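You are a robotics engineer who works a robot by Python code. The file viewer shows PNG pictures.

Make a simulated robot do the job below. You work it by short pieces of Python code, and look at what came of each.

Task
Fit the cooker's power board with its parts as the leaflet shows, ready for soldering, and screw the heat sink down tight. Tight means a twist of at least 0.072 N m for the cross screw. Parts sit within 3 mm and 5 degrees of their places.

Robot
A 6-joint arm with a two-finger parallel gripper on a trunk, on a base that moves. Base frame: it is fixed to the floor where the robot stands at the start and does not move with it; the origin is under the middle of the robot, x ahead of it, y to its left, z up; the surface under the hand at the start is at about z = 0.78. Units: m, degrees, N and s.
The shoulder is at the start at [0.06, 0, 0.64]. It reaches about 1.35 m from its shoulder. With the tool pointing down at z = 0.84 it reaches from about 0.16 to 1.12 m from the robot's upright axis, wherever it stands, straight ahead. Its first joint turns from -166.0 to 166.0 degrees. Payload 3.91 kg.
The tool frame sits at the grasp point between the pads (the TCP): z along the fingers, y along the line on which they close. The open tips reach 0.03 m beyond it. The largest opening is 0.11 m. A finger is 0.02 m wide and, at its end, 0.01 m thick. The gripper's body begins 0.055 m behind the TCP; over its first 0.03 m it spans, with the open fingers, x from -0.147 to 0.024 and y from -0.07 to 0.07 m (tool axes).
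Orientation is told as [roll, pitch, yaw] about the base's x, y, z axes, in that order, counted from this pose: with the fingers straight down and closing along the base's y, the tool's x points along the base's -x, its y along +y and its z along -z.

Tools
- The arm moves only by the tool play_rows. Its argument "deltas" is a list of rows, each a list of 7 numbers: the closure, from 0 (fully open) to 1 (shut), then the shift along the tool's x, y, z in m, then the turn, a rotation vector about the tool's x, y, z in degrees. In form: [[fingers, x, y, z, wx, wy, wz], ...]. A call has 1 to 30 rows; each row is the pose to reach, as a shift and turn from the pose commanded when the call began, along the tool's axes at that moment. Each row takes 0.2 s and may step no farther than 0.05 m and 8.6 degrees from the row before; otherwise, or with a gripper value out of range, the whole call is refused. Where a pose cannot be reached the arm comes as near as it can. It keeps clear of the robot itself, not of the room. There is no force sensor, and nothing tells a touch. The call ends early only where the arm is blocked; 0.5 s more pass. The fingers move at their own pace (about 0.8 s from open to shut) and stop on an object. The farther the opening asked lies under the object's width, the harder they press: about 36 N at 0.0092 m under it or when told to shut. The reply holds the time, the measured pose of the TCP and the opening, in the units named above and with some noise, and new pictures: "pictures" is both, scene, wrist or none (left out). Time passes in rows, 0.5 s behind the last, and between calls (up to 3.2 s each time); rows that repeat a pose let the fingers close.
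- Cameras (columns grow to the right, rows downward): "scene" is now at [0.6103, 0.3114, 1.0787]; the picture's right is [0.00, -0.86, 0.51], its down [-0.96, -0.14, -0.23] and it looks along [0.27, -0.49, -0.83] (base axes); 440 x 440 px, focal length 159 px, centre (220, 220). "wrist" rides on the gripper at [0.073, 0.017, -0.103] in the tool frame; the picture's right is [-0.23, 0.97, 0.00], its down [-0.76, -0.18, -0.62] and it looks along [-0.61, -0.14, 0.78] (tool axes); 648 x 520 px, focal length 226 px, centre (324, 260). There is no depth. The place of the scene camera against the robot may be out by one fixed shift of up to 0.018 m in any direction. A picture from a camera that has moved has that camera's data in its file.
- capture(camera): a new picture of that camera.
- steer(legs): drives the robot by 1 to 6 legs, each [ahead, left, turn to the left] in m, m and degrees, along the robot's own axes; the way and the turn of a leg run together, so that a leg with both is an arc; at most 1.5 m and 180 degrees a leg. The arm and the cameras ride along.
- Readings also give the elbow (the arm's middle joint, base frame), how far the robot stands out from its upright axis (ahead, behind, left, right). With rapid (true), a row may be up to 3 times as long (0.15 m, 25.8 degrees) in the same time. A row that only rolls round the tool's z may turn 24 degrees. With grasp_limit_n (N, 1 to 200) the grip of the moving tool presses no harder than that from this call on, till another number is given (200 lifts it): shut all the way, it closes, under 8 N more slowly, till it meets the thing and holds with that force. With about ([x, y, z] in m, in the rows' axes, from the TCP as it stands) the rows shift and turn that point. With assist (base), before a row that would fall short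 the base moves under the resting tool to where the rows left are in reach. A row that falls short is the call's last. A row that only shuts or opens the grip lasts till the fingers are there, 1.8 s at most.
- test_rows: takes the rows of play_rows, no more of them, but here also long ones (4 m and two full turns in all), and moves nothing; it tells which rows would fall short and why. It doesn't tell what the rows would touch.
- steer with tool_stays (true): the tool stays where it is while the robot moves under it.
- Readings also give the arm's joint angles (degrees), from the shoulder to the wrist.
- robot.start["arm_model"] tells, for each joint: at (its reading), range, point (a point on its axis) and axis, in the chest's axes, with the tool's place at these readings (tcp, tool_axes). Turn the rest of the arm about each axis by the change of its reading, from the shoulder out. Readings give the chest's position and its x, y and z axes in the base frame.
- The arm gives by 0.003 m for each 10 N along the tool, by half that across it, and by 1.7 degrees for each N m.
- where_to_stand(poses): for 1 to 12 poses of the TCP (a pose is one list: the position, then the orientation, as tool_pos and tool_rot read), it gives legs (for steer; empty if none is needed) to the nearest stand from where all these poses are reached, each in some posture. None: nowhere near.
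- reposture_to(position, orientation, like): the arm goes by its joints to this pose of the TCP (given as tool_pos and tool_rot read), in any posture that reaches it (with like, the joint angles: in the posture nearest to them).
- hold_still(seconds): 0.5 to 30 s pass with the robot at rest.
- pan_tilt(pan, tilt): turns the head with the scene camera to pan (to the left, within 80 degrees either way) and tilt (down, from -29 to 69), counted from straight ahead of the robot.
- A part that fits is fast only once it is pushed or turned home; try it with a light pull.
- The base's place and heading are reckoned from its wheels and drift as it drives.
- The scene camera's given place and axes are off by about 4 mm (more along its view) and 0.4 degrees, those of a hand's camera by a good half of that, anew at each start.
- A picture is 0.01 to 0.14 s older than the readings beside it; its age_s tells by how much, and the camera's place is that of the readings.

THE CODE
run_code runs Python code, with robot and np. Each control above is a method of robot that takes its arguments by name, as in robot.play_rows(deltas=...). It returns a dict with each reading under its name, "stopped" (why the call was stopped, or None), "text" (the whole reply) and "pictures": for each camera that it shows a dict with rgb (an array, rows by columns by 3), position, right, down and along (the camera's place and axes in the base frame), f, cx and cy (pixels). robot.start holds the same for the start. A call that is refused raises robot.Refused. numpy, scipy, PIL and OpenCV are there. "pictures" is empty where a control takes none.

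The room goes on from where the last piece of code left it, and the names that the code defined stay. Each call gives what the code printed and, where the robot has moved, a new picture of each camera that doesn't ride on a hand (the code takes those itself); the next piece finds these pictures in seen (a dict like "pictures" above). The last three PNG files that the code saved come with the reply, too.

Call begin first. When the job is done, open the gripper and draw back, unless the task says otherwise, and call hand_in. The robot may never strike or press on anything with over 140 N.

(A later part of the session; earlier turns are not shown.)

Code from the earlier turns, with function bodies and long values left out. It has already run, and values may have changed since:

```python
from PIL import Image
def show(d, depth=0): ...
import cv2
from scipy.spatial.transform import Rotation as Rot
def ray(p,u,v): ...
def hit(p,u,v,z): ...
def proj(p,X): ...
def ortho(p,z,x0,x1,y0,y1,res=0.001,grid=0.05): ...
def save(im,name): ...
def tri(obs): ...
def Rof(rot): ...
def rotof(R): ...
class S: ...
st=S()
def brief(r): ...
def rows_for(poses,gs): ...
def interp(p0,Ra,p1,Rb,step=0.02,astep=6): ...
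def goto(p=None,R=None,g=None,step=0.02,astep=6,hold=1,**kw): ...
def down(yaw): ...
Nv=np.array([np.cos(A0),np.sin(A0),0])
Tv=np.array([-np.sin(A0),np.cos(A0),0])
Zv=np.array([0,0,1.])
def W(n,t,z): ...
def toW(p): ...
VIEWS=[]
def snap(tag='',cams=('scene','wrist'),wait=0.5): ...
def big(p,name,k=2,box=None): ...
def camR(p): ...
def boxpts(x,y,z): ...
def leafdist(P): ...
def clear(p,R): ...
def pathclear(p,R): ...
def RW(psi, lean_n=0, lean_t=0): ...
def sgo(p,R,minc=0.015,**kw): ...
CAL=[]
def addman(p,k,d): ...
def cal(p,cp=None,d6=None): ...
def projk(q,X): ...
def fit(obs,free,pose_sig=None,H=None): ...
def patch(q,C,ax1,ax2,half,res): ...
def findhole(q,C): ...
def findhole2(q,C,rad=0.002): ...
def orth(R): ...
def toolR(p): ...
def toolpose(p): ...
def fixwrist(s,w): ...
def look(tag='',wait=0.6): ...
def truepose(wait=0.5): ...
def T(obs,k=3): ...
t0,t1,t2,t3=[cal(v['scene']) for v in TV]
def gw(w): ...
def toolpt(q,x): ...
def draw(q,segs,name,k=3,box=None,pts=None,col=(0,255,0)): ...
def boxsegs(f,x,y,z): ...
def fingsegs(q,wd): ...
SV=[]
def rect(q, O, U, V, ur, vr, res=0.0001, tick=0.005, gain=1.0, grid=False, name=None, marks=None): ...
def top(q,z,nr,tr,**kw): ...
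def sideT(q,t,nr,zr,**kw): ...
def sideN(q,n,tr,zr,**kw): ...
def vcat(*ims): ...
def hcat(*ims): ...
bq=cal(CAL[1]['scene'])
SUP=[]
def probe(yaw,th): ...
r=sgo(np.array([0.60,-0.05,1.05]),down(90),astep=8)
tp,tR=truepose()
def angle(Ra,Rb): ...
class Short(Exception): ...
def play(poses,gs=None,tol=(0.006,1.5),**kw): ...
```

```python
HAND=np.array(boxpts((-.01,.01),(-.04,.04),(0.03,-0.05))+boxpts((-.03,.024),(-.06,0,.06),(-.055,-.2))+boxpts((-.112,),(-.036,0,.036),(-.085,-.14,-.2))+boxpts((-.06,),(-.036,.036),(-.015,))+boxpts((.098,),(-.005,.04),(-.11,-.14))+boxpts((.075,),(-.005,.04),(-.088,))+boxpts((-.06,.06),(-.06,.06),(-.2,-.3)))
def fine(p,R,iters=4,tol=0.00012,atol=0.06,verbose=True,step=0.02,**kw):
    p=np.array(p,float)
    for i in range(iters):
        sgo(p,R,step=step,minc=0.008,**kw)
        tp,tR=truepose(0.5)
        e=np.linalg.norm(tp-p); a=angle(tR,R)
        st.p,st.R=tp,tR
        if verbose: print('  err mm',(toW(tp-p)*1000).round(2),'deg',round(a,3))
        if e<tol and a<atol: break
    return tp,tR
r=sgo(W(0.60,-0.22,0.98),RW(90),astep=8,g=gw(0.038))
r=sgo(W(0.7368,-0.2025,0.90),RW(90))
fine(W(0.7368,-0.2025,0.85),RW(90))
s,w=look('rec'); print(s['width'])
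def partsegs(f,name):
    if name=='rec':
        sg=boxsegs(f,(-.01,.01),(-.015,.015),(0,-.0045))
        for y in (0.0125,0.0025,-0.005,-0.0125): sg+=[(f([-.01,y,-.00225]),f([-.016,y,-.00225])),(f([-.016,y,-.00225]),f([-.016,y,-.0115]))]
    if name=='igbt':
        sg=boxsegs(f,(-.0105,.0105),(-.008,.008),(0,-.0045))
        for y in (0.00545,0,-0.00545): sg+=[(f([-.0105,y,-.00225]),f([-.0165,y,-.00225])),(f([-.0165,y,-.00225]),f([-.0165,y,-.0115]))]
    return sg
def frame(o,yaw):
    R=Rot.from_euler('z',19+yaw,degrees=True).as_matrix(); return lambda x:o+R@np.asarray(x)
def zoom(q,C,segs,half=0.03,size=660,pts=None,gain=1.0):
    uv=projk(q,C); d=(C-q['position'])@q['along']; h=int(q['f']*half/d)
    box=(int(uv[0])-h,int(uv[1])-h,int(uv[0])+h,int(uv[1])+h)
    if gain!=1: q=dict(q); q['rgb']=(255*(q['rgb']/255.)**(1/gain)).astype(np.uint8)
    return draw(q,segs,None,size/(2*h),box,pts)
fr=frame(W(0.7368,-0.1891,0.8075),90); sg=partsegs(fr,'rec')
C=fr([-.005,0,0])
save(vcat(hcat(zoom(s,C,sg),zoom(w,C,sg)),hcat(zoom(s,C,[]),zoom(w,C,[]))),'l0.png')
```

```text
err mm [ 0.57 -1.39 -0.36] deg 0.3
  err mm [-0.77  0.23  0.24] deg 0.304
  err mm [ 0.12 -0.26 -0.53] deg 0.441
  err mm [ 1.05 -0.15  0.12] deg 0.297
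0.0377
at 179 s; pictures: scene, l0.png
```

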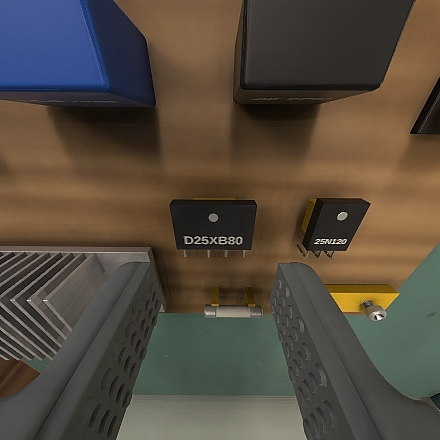

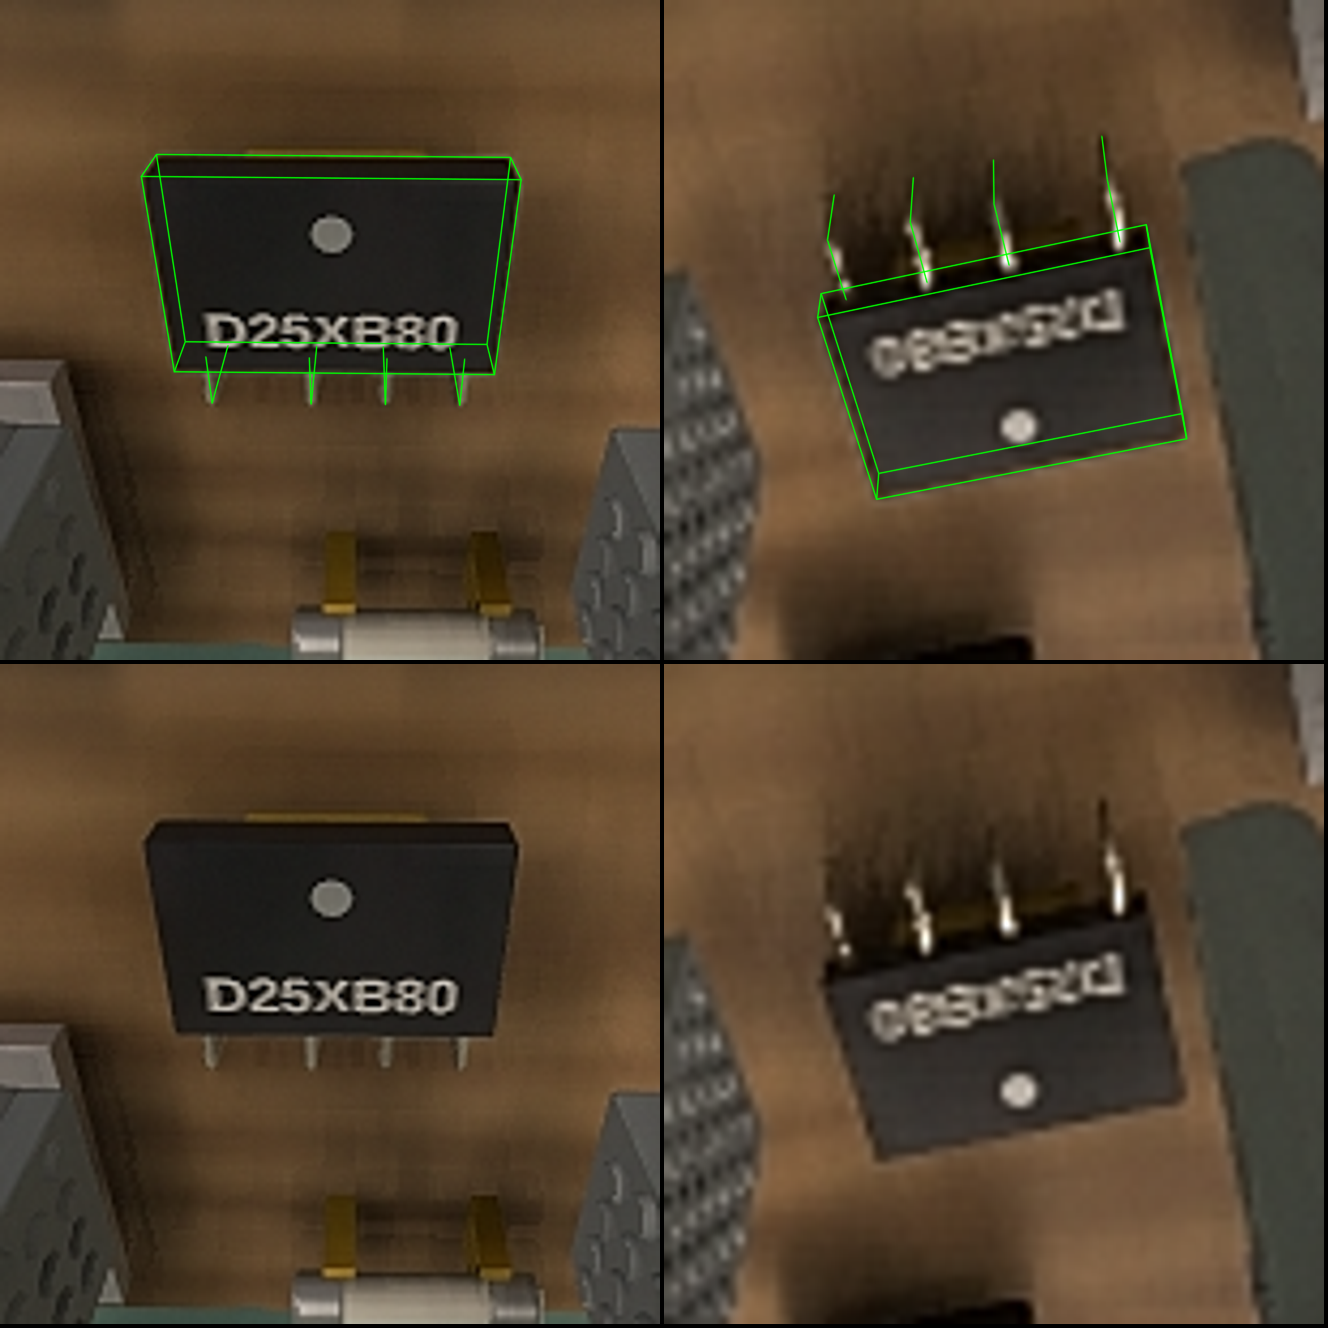

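```python
base_p,base_R=st.p.copy(),st.R.copy()
def rep(tag=''):
    tp,tR=truepose(0.5)
    print(tag,'cmd',(toW(st.p-base_p)*1000).round(2),'true',(toW(tp-base_p)*1000).round(2),'rot',toW(Rot.from_matrix(tR@base_R.T).as_rotvec(degrees=True)).round(2),'read',(toW(st.last['tool_pos']-base_p)*1000).round(1),st.last['joint angles'])
rep(); goto(); rep('same'); goto(); rep('same')
for k in (0.3,0.6,0.9,1.2,0.9,0.6,0.3,0,-0.3):
    goto(base_p+Nv*k/1000); rep('n')
for k in (0.3,0.6,0.9,0.6,0.3,0):
    goto(base_p+Tv*k/1000); rep('t')
for k in (1,2,3,2,1,0):
    goto(base_p+Zv*k/1000); rep('z')
```

```text
cmd [0. 0. 0.] true [-0.1   0.03 -0.  ] rot [ 0.    0.   -0.01] read [ 0.4 -0.2  0.5] [-4.0, 12.5, 0.0, 98.2, -0.2, 69.2, -105.2]
same cmd [0. 0. 0.] true [-0.1   0.03 -0.  ] rot [ 0.    0.   -0.01] read [ 0.4 -0.2  0.5] [-4.0, 12.5, 0.0, 98.2, -0.2, 69.2, -105.2]
same cmd [0. 0. 0.] true [-0.1   0.03 -0.  ] rot [ 0.01  0.   -0.01] read [ 0.4 -0.2  0.5] [-4.0, 12.5, 0.0, 98.2, -0.2, 69.2, -105.2]
n cmd [ 0.3 -0.   0. ] true [-0.1   0.03 -0.  ] rot [ 0.    0.   -0.01] read [ 0.4 -0.2  0.5] [-4.0, 12.5, 0.0, 98.2, -0.2, 69.2, -105.2]
n cmd [0.6 0.  0. ] true [-0.1   0.03 -0.  ] rot [ 0.  0. -0.] read [ 0.4 -0.2  0.5] [-4.0, 12.5, 0.0, 98.2, -0.2, 69.2, -105.2]
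n cmd [ 0.9 -0.   0. ] true [-0.1   0.03 -0.  ] rot [ 0.    0.   -0.01] read [ 0.4 -0.2  0.5] [-4.0, 12.5, 0.0, 98.2, -0.2, 69.2, -105.2]
n cmd [1.2 0.  0. ] true [-0.01  0.   -0.  ] rot [ 0.    0.   -0.01] read [ 0.4 -0.2  0.5] [-4.0, 12.5, 0.0, 98.2, -0.2, 69.2, -105.2]
n cmd [ 0.9 -0.   0. ] true [-0.1   0.03 -0.  ] rot [ 0.    0.   -0.01] read [ 0.4 -0.2  0.5] [-4.0, 12.5, 0.0, 98.2, -0.2, 69.2, -105.2]
n cmd [0.6 0.  0. ] true [-0.01  0.   -0.  ] rot [ 0.    0.   -0.01] read [ 0.4 -0.2  0.5] [-4.0, 12.5, 0.0, 98.2, -0.2, 69.2, -105.2]
n cmd [ 0.3 -0.   0. ] true [-0.1   0.03 -0.  ] rot [ 0.    0.   -0.01] read [ 0.4 -0.2  0.5] [-4.0, 12.5, 0.0, 98.2, -0.2, 69.2, -105.2]
n cmd [0. 0. 0.] true [-0.01  0.   -0.  ] rot [ 0.    0.   -0.01] read [ 0.4 -0.2  0.5] [-4.0, 12.5, 0.0, 98.2, -0.2, 69.2, -105.2]
n cmd [-0.3  0.   0. ] true [-1.17  0.93 -0.3 ] rot [ 0.    0.01 -0.  ] read [-0.9  1.8  0.2] [-4.1, 12.4, 0.0, 98.4, -0.2, 69.1, -105.1]
t cmd [0.  0.3 0. ] true [-1.17  0.93 -0.3 ] rot [ 0.    0.01 -0.  ] read [-0.9  1.8  0.2] [-4.1, 12.4, 0.0, 98.4, -0.2, 69.1, -105.1]
t cmd [0.  0.6 0. ] true [-1.17  0.93 -0.3 ] rot [ 0.    0.   -0.01] read [-0.9  1.8  0.2] [-4.1, 12.4, 0.0, 98.4, -0.2, 69.1, -105.1]
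t cmd [-0.   0.9  0. ] true [-1.17  0.93 -0.31] rot [ 0.01  0.   -0.01] read [-0.9  1.8  0.2] [-4.1, 12.4, 0.0, 98.4, -0.2, 69.1, -105.1]
t cmd [0.  0.6 0. ] true [-1.17  0.93 -0.3 ] rot [ 0.    0.01 -0.01] read [-0.9  1.8  0.2] [-4.1, 12.4, 0.0, 98.4, -0.2, 69.1, -105.1]
t cmd [0.  0.3 0. ] true [-1.17  0.93 -0.3 ] rot [ 0.    0.01 -0.  ] read [-0.9  1.8  0.2] [-4.1, 12.4, 0.0, 98.4, -0.2, 69.1, -105.1]
t cmd [0. 0. 0.] true [-0.34  0.86 -0.6 ] rot [ 0.    0.01 -0.  ] read [-0.2  1.2 -0.8] [-4.1, 12.4, 0.0, 98.3, -0.2, 69.1, -105.1]
z cmd [0. 0. 1.] true [-0.63  0.64  0.9 ] rot [ 0.    0.   -0.01] read [ 0.7  0.2 -0.1] [-4.1, 12.4, 0.0, 98.2, -0.2, 69.2, -105.1]
z cmd [0. 0. 2.] true [-0.76  0.58  1.6 ] rot [ 0.    0.   -0.01] read [0.5 0.1 0.6] [-4.0, 12.4, 0.0, 98.2, -0.2, 69.3, -105.1]
z cmd [0. 0. 3.] true [-0.91  0.42  2.8 ] rot [ 0. -0. -0.] read [-0.1  0.7  3.8] [-4.0, 12.3, 0.0, 98.1, -0.2, 69.4, -105.2]
z cmd [0. 0. 2.] true [-1.08  0.26  1.5 ] rot [ 0.    0.01 -0.01] read [-0.8  0.9  1. ] [-4.0, 12.3, 0.0, 98.2, -0.2, 69.3, -105.2]
z cmd [0. 0. 1.] true [-1.08  0.26  1.5 ] rot [ 0.  0. -0.] read [-0.8  0.9  1. ] [-4.0, 12.3, 0.0, 98.2, -0.2, 69.3, -105.2]
z cmd [0. 0. 0.] true [-0.69  0.77 -0.41] rot [ 0.01  0.   -0.01] read [-0.3  1.5 -0. ] [-4.1, 12.4, 0.0, 98.4, -0.2, 69.1, -105.1]
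at 204 s; pictures: scene
```

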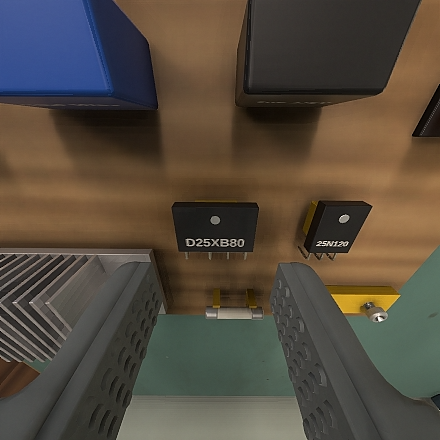

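```python
def blob(q,C,rad=0.003,bright=True,ax=None):
    a1,a2=(Nv,Tv) if ax is None else ax
    c=np.zeros(2)
    im,A,B,uv=patch(q,C,a1,a2,rad+0.002,0.0001); g=im.astype(float).mean(2)
    if not bright: g=255-g
    for it in range(5):
        rr=np.hypot(A-c[0],B-c[1]); m=rr<rad
        lo=np.median(g[(rr>rad*0.85)&m]); hi=np.percentile(g[m],95)
        wgt=np.clip((g-lo)/(hi-lo)-0.2,0,0.6)*m
        c=np.array([(wgt*A).sum(),(wgt*B).sum()])/wgt.sum()
    return C+a1*c[0]+a2*c[1]
DOT=W(0.7368,-0.184,0.8075)
s_ref,_=look()
d_ref=blob(s_ref,DOT); print(toW(d_ref))
ref_p=s_ref['tp']; cmd_ref=st.p.copy()
def rep2(tag=''):
    s,w=look()
    q=dict(s_ref); q['rgb']=s['rgb']
    print(tag,'cmd',(toW(st.p-cmd_ref)*1000).round(2),'pose',(toW(s['tp']-ref_p)*1000).round(2),'image',(-toW(blob(q,DOT)-d_ref)*1000).round(2), 'dot',(toW(blob(s,DOT)-d_ref)*1000).round(2))
for k in (0.3,0.6,0.9,1.2,1.5,1.8,2.1,1.8,1.5,1.2,0.9,0.6,0.3,0):
    goto(cmd_ref+Nv*k/1000); rep2('n')
```

```text
[ 0.7368 -0.1843  0.8075]
n cmd [ 0.3 -0.   0. ] pose [ 0.  0. -0.] image [ 0.    0.01 -0.  ] dot [-0. -0.  0.]
n cmd [0.6 0.  0. ] pose [-0. -0.  0.] image [ 0.01 -0.01 -0.  ] dot [-0.01  0.01  0.  ]
n cmd [ 0.9 -0.   0. ] pose [ 0.47 -0.16  0.3 ] image [ 0.51 -0.42 -0.  ] dot [-0.05  0.09  0.  ]
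n cmd [1.2 0.  0. ] pose [ 1.39 -0.27  0.  ] image [ 1.41 -0.3  -0.  ] dot [-0.02  0.03  0.  ]
n cmd [ 1.5 -0.   0. ] pose [ 1.39 -0.27 -0.  ] image [ 1.4 -0.3 -0. ] dot [-0.01  0.03  0.  ]
n cmd [1.8 0.  0. ] pose [ 1.36 -0.36 -0.  ] image [ 1.41 -0.32 -0.  ] dot [-0.05 -0.03  0.  ]
n cmd [2.1 0.  0. ] pose [ 2.21 -0.34  0.7 ] image [ 2.23 -0.81 -0.  ] dot [-0.08  0.08  0.  ]
n cmd [1.8 0.  0. ] pose [ 2.05 -0.49  0.3 ] image [ 2.11 -0.71 -0.  ] dot [-0.08  0.05  0.  ]
n cmd [ 1.5 -0.   0. ] pose [ 0.94 -0.64  0.1 ] image [ 0.99 -0.63 -0.  ] dot [-0.06 -0.07  0.  ]
n cmd [1.2 0.  0. ] pose [ 0.94 -0.64  0.09] image [ 1.   -0.65 -0.  ] dot [-0.06 -0.04  0.  ]
n cmd [ 0.9 -0.   0. ] pose [ 0.97 -0.55  0.1 ] image [ 1.01 -0.64 -0.  ] dot [-0.04  0.03  0.  ]
n cmd [0.6 0.  0. ] pose [ 0.98 -0.55  0.1 ] image [ 1.   -0.63 -0.  ] dot [-0.03  0.03  0.  ]
n cmd [ 0.3 -0.   0. ] pose [ 0.94 -0.64  0.1 ] image [ 1.   -0.65 -0.  ] dot [-0.06 -0.05  0.  ]
n cmd [0. 0. 0.] pose [-0.03 -0.09  0.2 ] image [-0.03 -0.19 -0.  ] dot [-0.01 -0.02  0.  ]
at 220 s; pictures: scene
```

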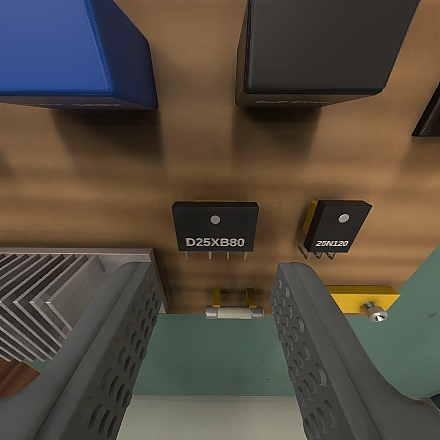

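```python
def rep3(tag=''):
    tp,tR=truepose(0.5)
    print(tag,'cmd',(toW(st.p-cmd_ref)*1000).round(2),'err',(toW(tp-st.p)*1000).round(2),'rot',toW(Rot.from_matrix(tR@st.R.T).as_rotvec(degrees=True)).round(2))
for i in range(5):
    goto(cmd_ref+Zv*0.004); rep3('up'); goto(cmd_ref); rep3('dn')
for i in range(3):
    goto(cmd_ref+Zv*0.01,step=0.002); rep3('up slow'); goto(cmd_ref,step=0.002); rep3('dn slow')
Rr=st.R.copy()
for a_ in (0.2,0.4,0.6,0.8,1.0,0):
    goto(cmd_ref,Rot.from_rotvec(Zv*np.radians(a_)).as_matrix()@Rr); rep3('yaw %.1f'%a_)
```

```text
up cmd [0. 0. 4.] err [-0.85  0.61 -0.5 ] rot [-0.   -0.   -0.01]
dn cmd [0. 0. 0.] err [-0.98  0.55  0.2 ] rot [ 0.    0.01 -0.01]
up cmd [0. 0. 4.] err [-1.14  0.39 -0.1 ] rot [-0.   -0.   -0.01]
dn cmd [0. 0. 0.] err [-0.85  0.93 -0.01] rot [ 0.01  0.01 -0.  ]
up cmd [0. 0. 4.] err [-1.01  0.77 -0.3 ] rot [-0.   -0.   -0.01]
dn cmd [0. 0. 0.] err [-0.57  0.51  0.1 ] rot [ 0.01  0.01 -0.01]
up cmd [0. 0. 4.] err [-0.6   0.42 -0.2 ] rot [-0.   -0.   -0.01]
dn cmd [0. 0. 0.] err [-0.95  0.33  0.2 ] rot [ 0.    0.01 -0.01]
up cmd [0. 0. 4.] err [-1.11  0.17  0.1 ] rot [ 0.   -0.01 -0.01]
dn cmd [0. 0. 0.] err [-1.24  0.11 -0.5 ] rot [ 0.    0.01 -0.01]
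up slow cmd [ 0.  0. 10.] err [-0.57  0.51 -0.2 ] rot [ 0.   -0.01 -0.01]
dn slow cmd [0. 0. 0.] err [-0.42  0.04 -0.31] rot [ 0.01  0.01 -0.01]
up slow cmd [ 0.  0. 10.] err [-0.69  0.45  0.1 ] rot [ 0.   -0.01 -0.01]
dn slow cmd [0. 0. 0.] err [-0.76  0.89 -0.6 ] rot [ 0.    0.01 -0.01]
up slow cmd [ 0.  0. 10.] err [-1.04  0.36 -0.2 ] rot [ 0.   -0.01 -0.01]
dn slow cmd [0. 0. 0.] err [-0.83  0.71 -0.2 ] rot [ 0.01  0.01 -0.01]
yaw 0.2 cmd [0. 0. 0.] err [-0.91  0.74 -0.2 ] rot [ 0.   0.  -0.2]
yaw 0.4 cmd [0. 0. 0.] err [-0.92  0.74 -0.2 ] rot [ 0.    0.01 -0.41]
yaw 0.6 cmd [0. 0. 0.] err [-0.96  0.59 -0.51] rot [ 0.01  0.07 -0.11]
yaw 0.8 cmd [0. 0. 0.] err [-0.96  0.59 -0.51] rot [ 0.01  0.07 -0.3 ]
yaw 1.0 cmd [0. 0. 0.] err [-0.96  0.59 -0.51] rot [ 0.01  0.06 -0.5 ]
yaw 0.0 cmd [0. 0. 0.] err [-0.43  0.45 -0.21] rot [0.01 0.13 0.  ]
at 250 s; pictures: scene
```

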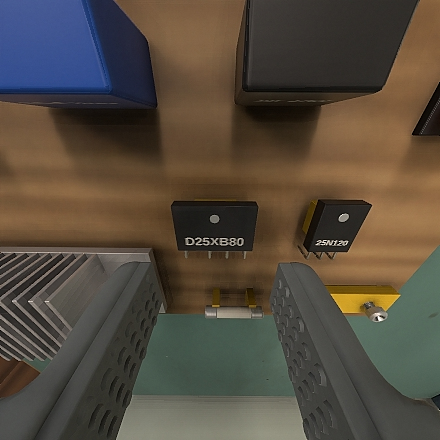

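```python
def Rv(v): return Rot.from_rotvec(np.radians(np.asarray(v,float))).as_matrix()
def center(p,R,n=6,up=0.003,atol=0.12,verbose=True):
    # remove the bias between tracked command and true pose near (p,R), in free air
    p=np.array(p,float); sgo(p,R,minc=0.008)
    ep=[];er=[]
    for i in range(n):
        sg_=1 if i%2 else -1
        play([(p+Zv*up,Rv([0,0,1.2*sg_])@R)]*2+[(p,R)]*2)
        tp,tR=truepose(0.5); ep.append(tp-p); er.append(Rot.from_matrix(tR@R.T).as_rotvec(degrees=True))
    mp=np.mean(ep,0); mr=np.mean(er,0)
    st.p=p+mp; st.R=Rv(mr)@R
    if verbose: print('  bias',(toW(mp)*1000).round(2),toW(mr).round(2),'sd',(np.std(toW(np.array(ep)),0)*1000).round(2),np.std(er,0).round(2))
    for i in range(10):
        play([(p+Zv*up,Rv([0,0,1.2*(-1)**i])@R)]*2+[(p,R)]*2)
        tp,tR=truepose(0.5)
        if angle(tR,R)<atol: break
    if verbose: print('  final',(toW(tp-p)*1000).round(2),toW(Rot.from_matrix(tR@R.T).as_rotvec(degrees=True)).round(2),'tries',i+1)
    return tp,tR
def where(tag=''):
    tp,tR=truepose(0.5); print(tag,'true',toW(tp).round(5),'err',(toW(tp-st.p)*1000).round(2),'rot',toW(Rot.from_matrix(tR@st.R.T).as_rotvec(degrees=True)).round(2),'w',st.last['width']); return tp,tR
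center(W(0.7368,-0.2025,0.848),RW(90))
goto(W(0.7368,-0.2025,0.8335),step=0.004); where()
s,w=look('rec')
save(vcat(hcat(zoom(s,C,sg),zoom(w,C,sg)),hcat(zoom(s,C,[]),zoom(w,C,[]))),'l0.png')
```

```text
bias [-0.77  0.66 -0.12] [-0.07 -0.03 -0.27] sd [0.28 0.31 0.31] [0.04 0.12 0.02]
  final [ 0.43 -0.24  0.37] [ 0.04 -0.03  0.01] tries 8
 true [ 0.7371 -0.2023  0.8333] err [ 0.27  0.24 -0.23] rot [ 0.04 -0.02  0.01] w 0.0377
at 274 s; pictures: scene, l0.png
```

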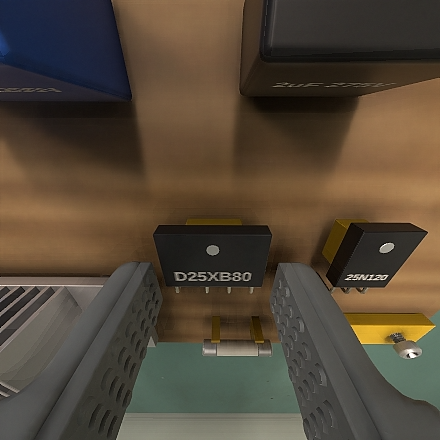

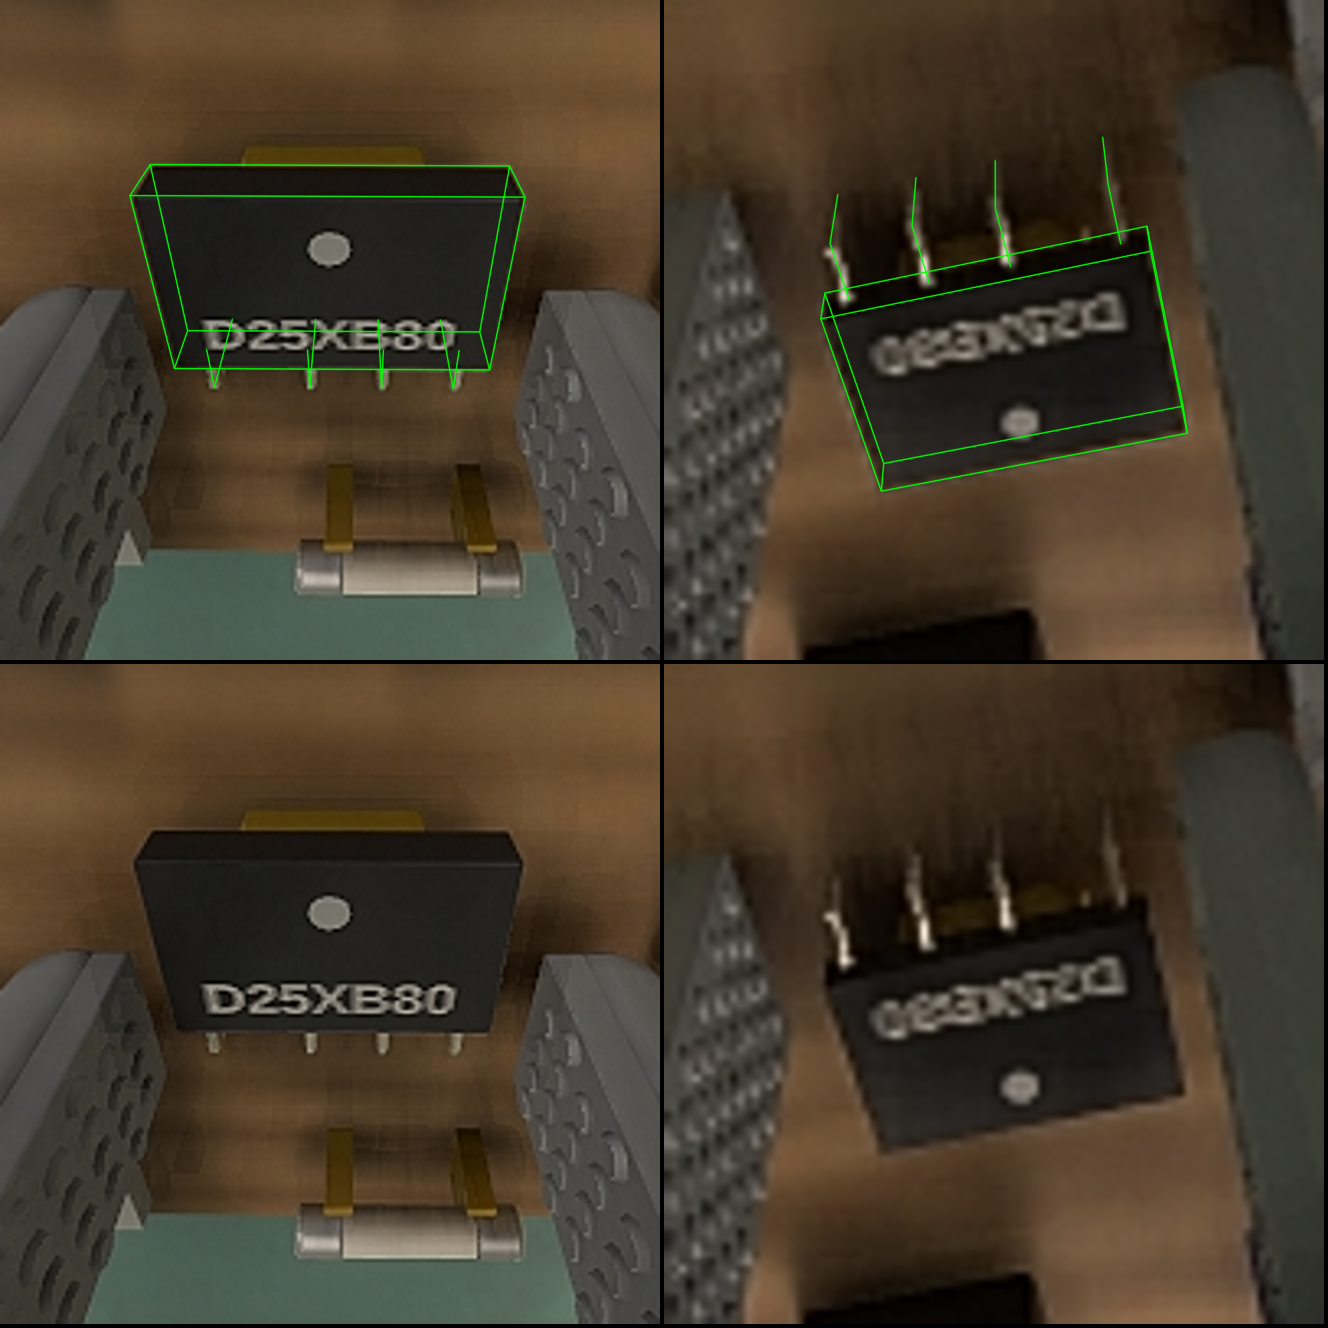

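```python
def grip(g,n=None,rows=3):
    kw={} if n is None else dict(grasp_limit_n=n)
    r=play([(st.p,st.R)]*rows,[g]*rows,**kw); print('width',r['width'],r['stopped']); return r
def quad(s,w,C,sg,name='l0.png',half=0.03,gain=1.0,pts=None):
    save(vcat(hcat(zoom(s,C,sg,half,gain=gain,pts=pts),zoom(w,C,sg,half,gain=gain,pts=pts)),hcat(zoom(s,C,[],half,gain=gain),zoom(w,C,[],half,gain=gain))),name)
s_pre,w_pre=s,w
r=grip(1.0,12,rows=5); print(r['text'])
s,w=look('recgrip'); print(s['width'],toW(s['tp']))
quad(s,w,C,sg)
```

```text
width 0.0293 None
t: 276.0
tool_pos: [0.7629, 0.0478, 0.8337]
tool_rot: [0.1, -0.1, 109.0]
width: 0.0293
joint angles: [-3.9, 12.9, 0.0, 99.5, 0.0, 67.6, -105.1]
elbow: [0.2358, 0.0138, 1.2086]
joints allow a turn about the tool's z of: [270.0, -60.0]
robot x, y, heading: [0.0014, 0.0017, -0.0]
stands out: [0.824, 0.305, 0.305, 0.305]
chest position: [0.062, 0.0002, 0.6403]
chest axes: [[1.0, 0.0, -0.004], [0.0, 1.0, -0.0002], [0.004, 0.0002, 1.0]]
head pan, tilt: [0.0, 30.1]
0.0293 [ 0.7367 -0.2027  0.8335]
at 277 s; pictures: scene, l0.png
```

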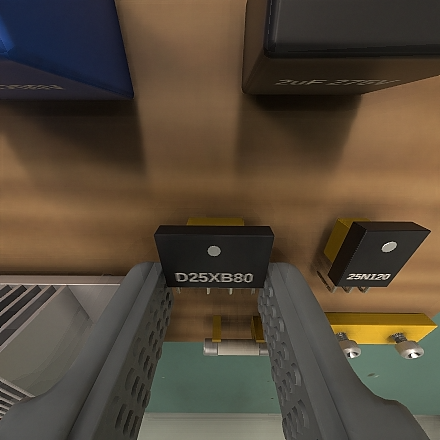

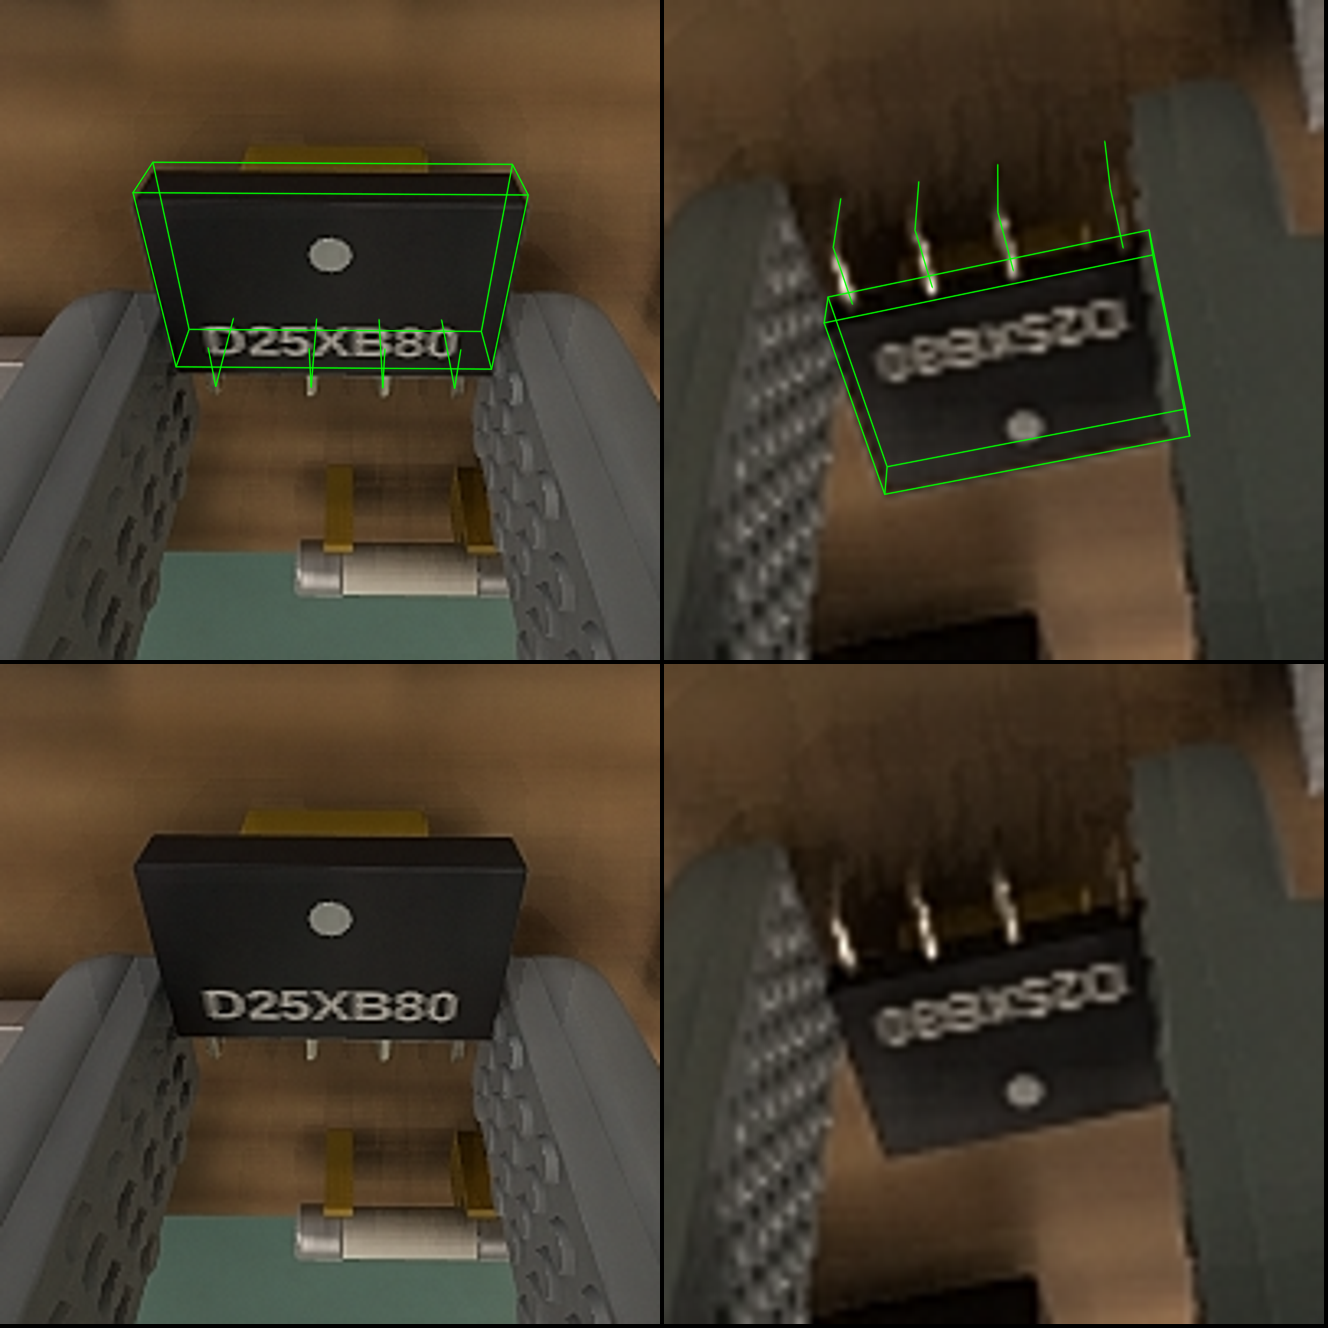

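```python
goto(W(0.7368,-0.2025,0.86),step=0.005); 
s,w=look('reclift'); print(s['width'])
ims=[hcat(zoom(s,toolpt(s,[-0.008,0,0.026]),[]),zoom(w,toolpt(s,[-0.008,0,0.026]),[],gain=1.3))]
sgo(W(0.72,-0.2025,0.93),RW(90))
sgo(W(0.62,-0.15,0.93),RW(0.57),astep=8)
sgo(W(0.62,0.073,0.93),RW(0.57))
sgo(W(0.639,0.0733,0.875),RW(0.57))
s,w=look('rechover'); print(s['width'])
ims.append(hcat(zoom(s,toolpt(s,[-0.008,0,0.026]),[]),zoom(w,toolpt(s,[-0.008,0,0.026]),[])))
save(vcat(*ims),'l0.png')
```

```text
0.0293
0.0002
at 288 s; pictures: scene, l0.png
```

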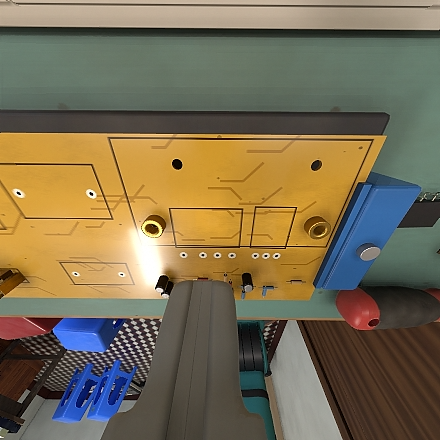

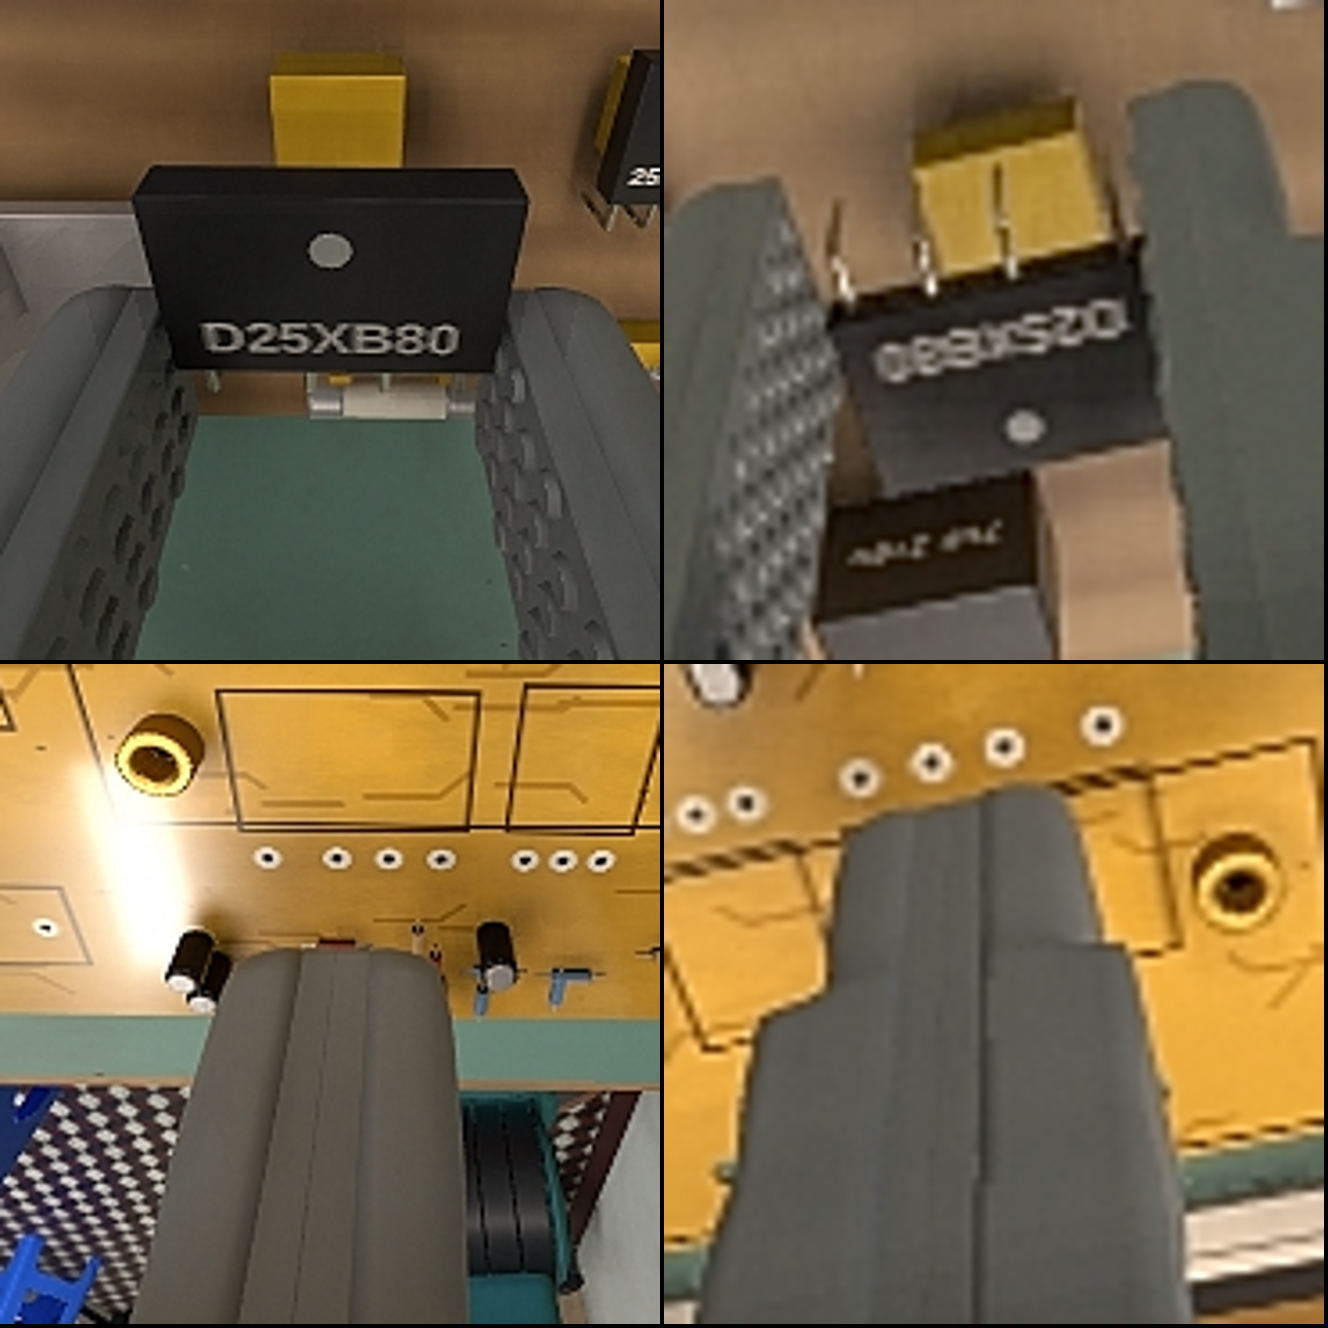

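```python
print(toW(hit(s,430,212,0.785)))
sgo(W(0.62,0.073,0.92),RW(0),g=0.0)
sgo(W(0.61,-0.06,0.90),RW(0))
s,w=look('drop')
big(s,'l0.png',3); big(w,'l1.png',2)
```

```text
[ 0.6466 -0.0745  0.785 ]
at 292 s; pictures: scene, l0.png, l1.png
```

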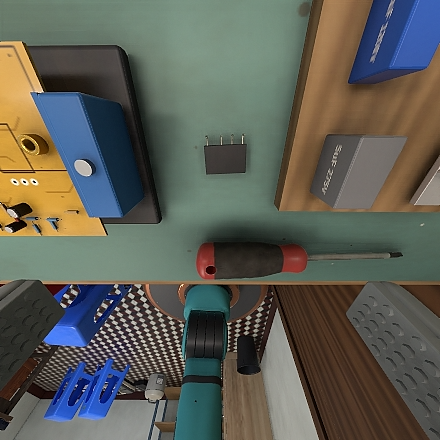

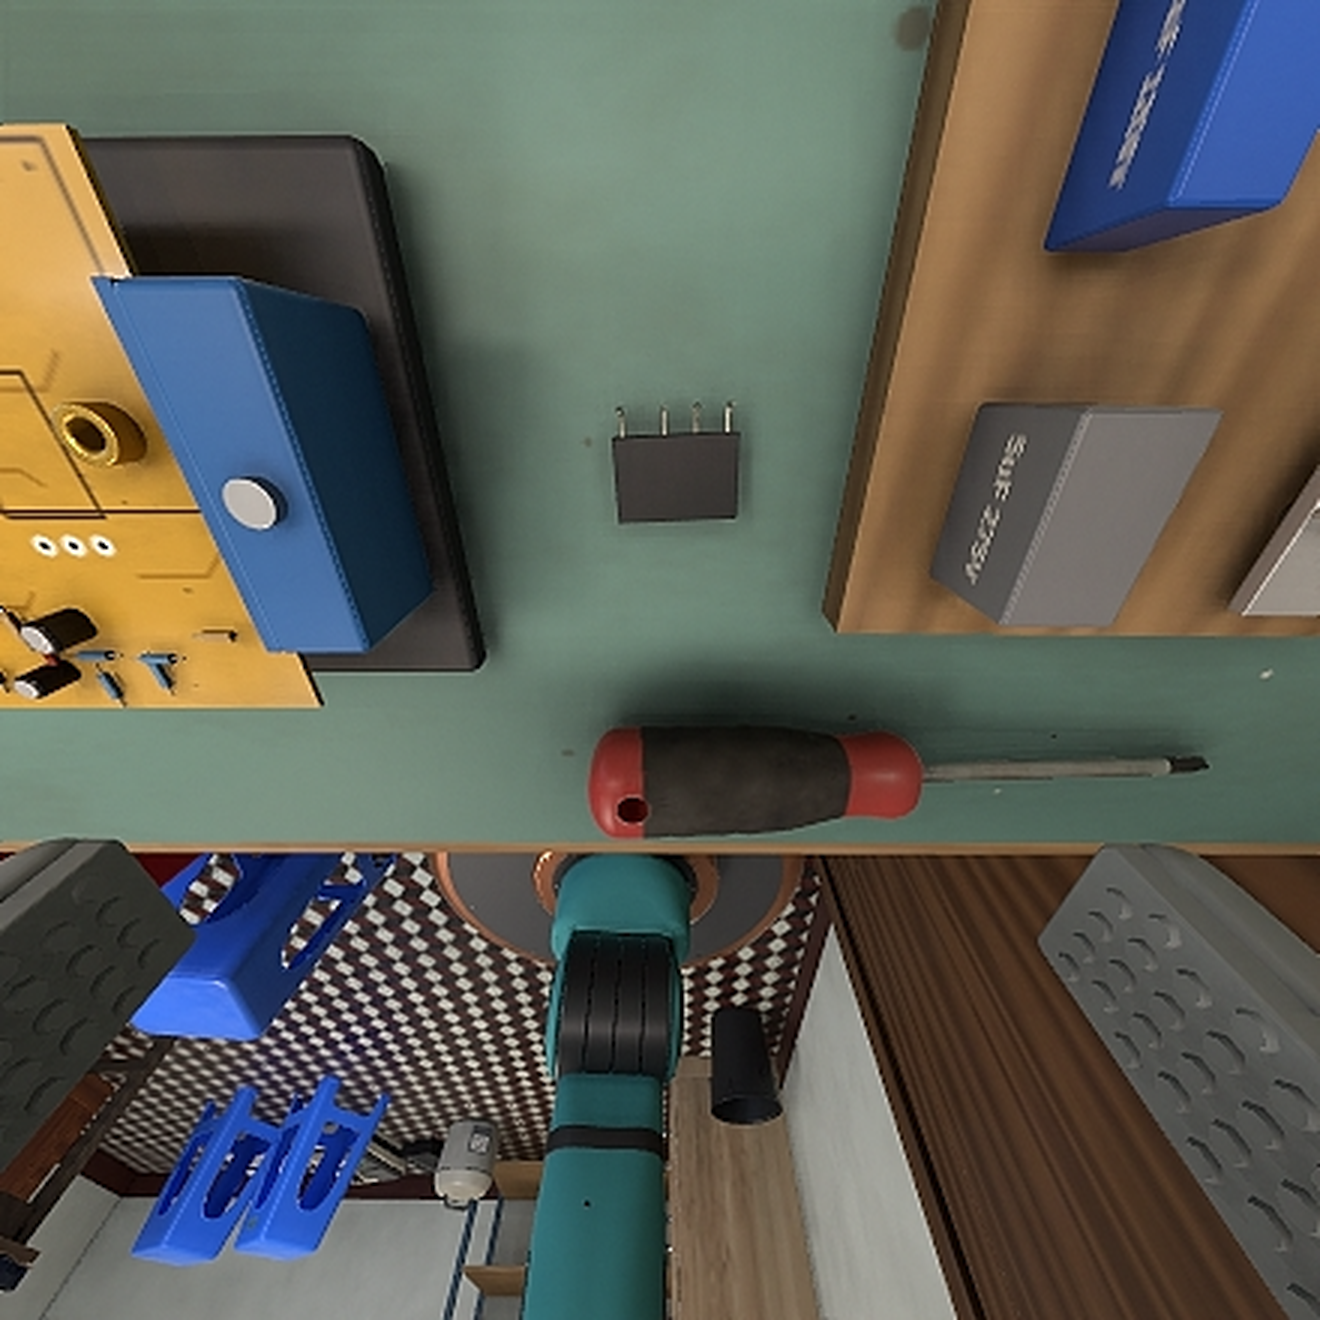

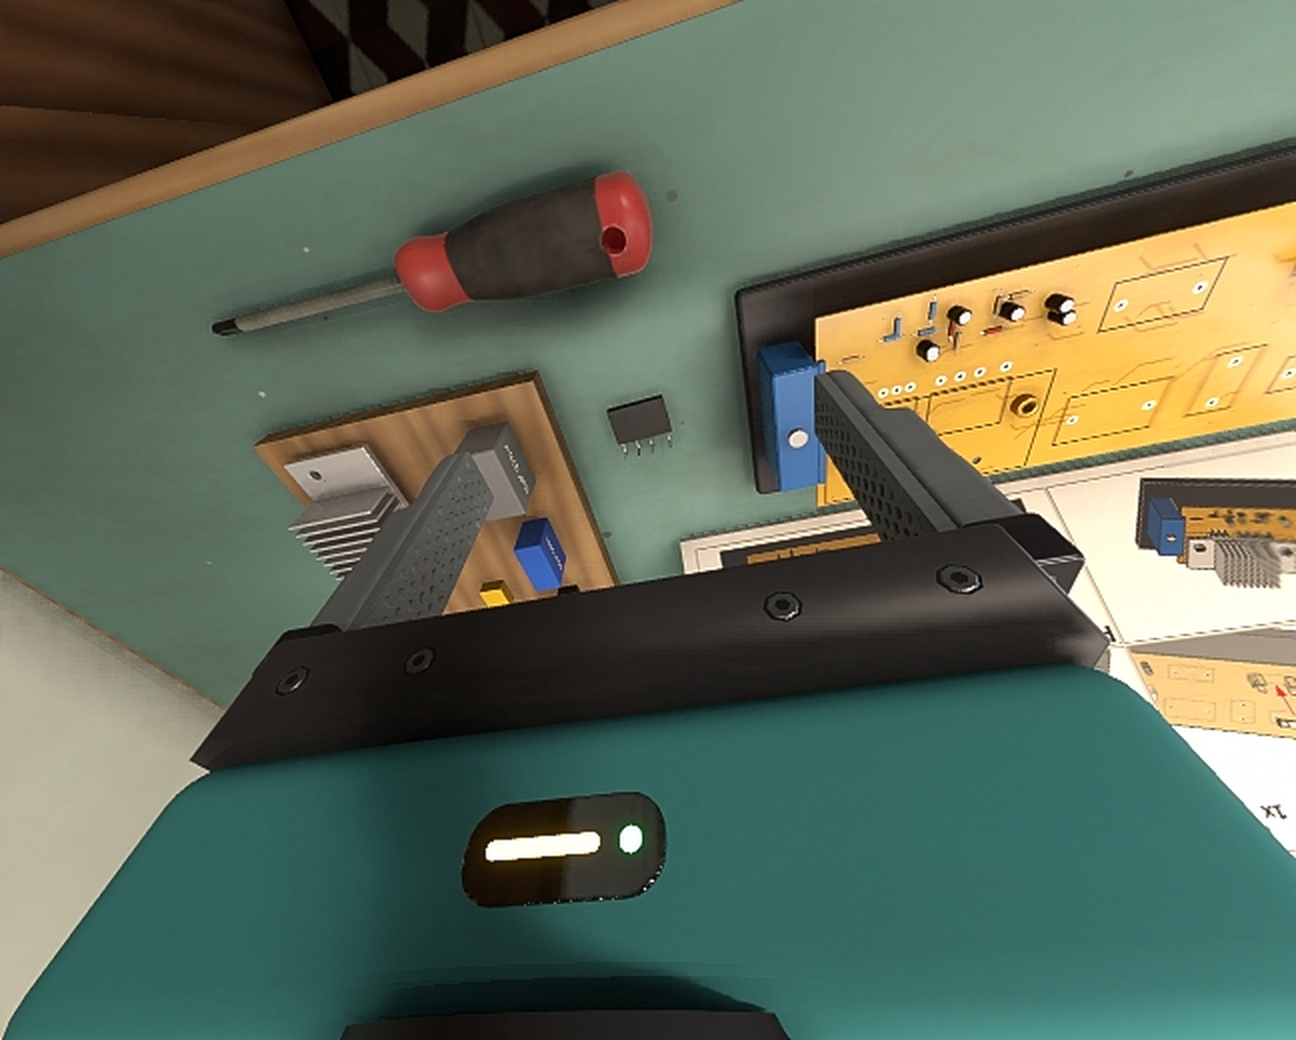

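```python
byt=lambda tag,cam:[p for p in VIEWS if p['tag']==tag and p['cam']==cam][-1]
sa,sb,sp=byt('recgrip','scene'),byt('reclift','scene'),byt('rec','scene')
wa,wb,wp=byt('recgrip','wrist'),byt('reclift','wrist'),byt('rec','wrist')
def crop(p,box,k,gain=1.0):
    im=np.array(Image.fromarray(p['rgb']).crop(box).resize((int((box[2]-box[0])*k),int((box[3]-box[1])*k)),Image.BICUBIC))
    return (255*(im/255.)**(1/gain)).astype(np.uint8)
bx=(130,205,300,315)
save(vcat(crop(sp,bx,4,1.6),crop(sa,bx,4,1.6),crop(sb,bx,4,1.6)),'l0.png')
for nm,S_,W_ in (('pre',sp,wp),('grip',sa,wa),('lift',sb,wb)):
    qs,qw=cal(S_),cal(W_)
    C0=toolpt(qs,[-0.0185,0,0.026]); z=C0[2]
    a_=blob(qs,C0); b_=blob(qw,C0)
    X,res=tri([(qs,*projk(qs,a_)),(qw,*projk(qw,b_))])
    print(nm,'dot in tool',(qs['tR'].T@(X-qs['tp'])*1000).round(2),'world',toW(X),res)
```

```text
pre dot in tool [-18.25   0.33  25.44] world [ 0.7368 -0.184   0.8078] [array([-0.1, -0. ]), array([-0.1,  0. ])]
grip dot in tool [-18.34  -0.05  25.01] world [ 0.7367 -0.1843  0.8085] [array([-0.2, -0. ]), array([-0.1,  0. ])]
lift dot in tool [-18.35  -0.05  25.  ] world [ 0.737  -0.1839  0.8348] [array([-0.2, -0. ]), array([-0.1,  0. ])]
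at 292 s; pictures: l0.png
```

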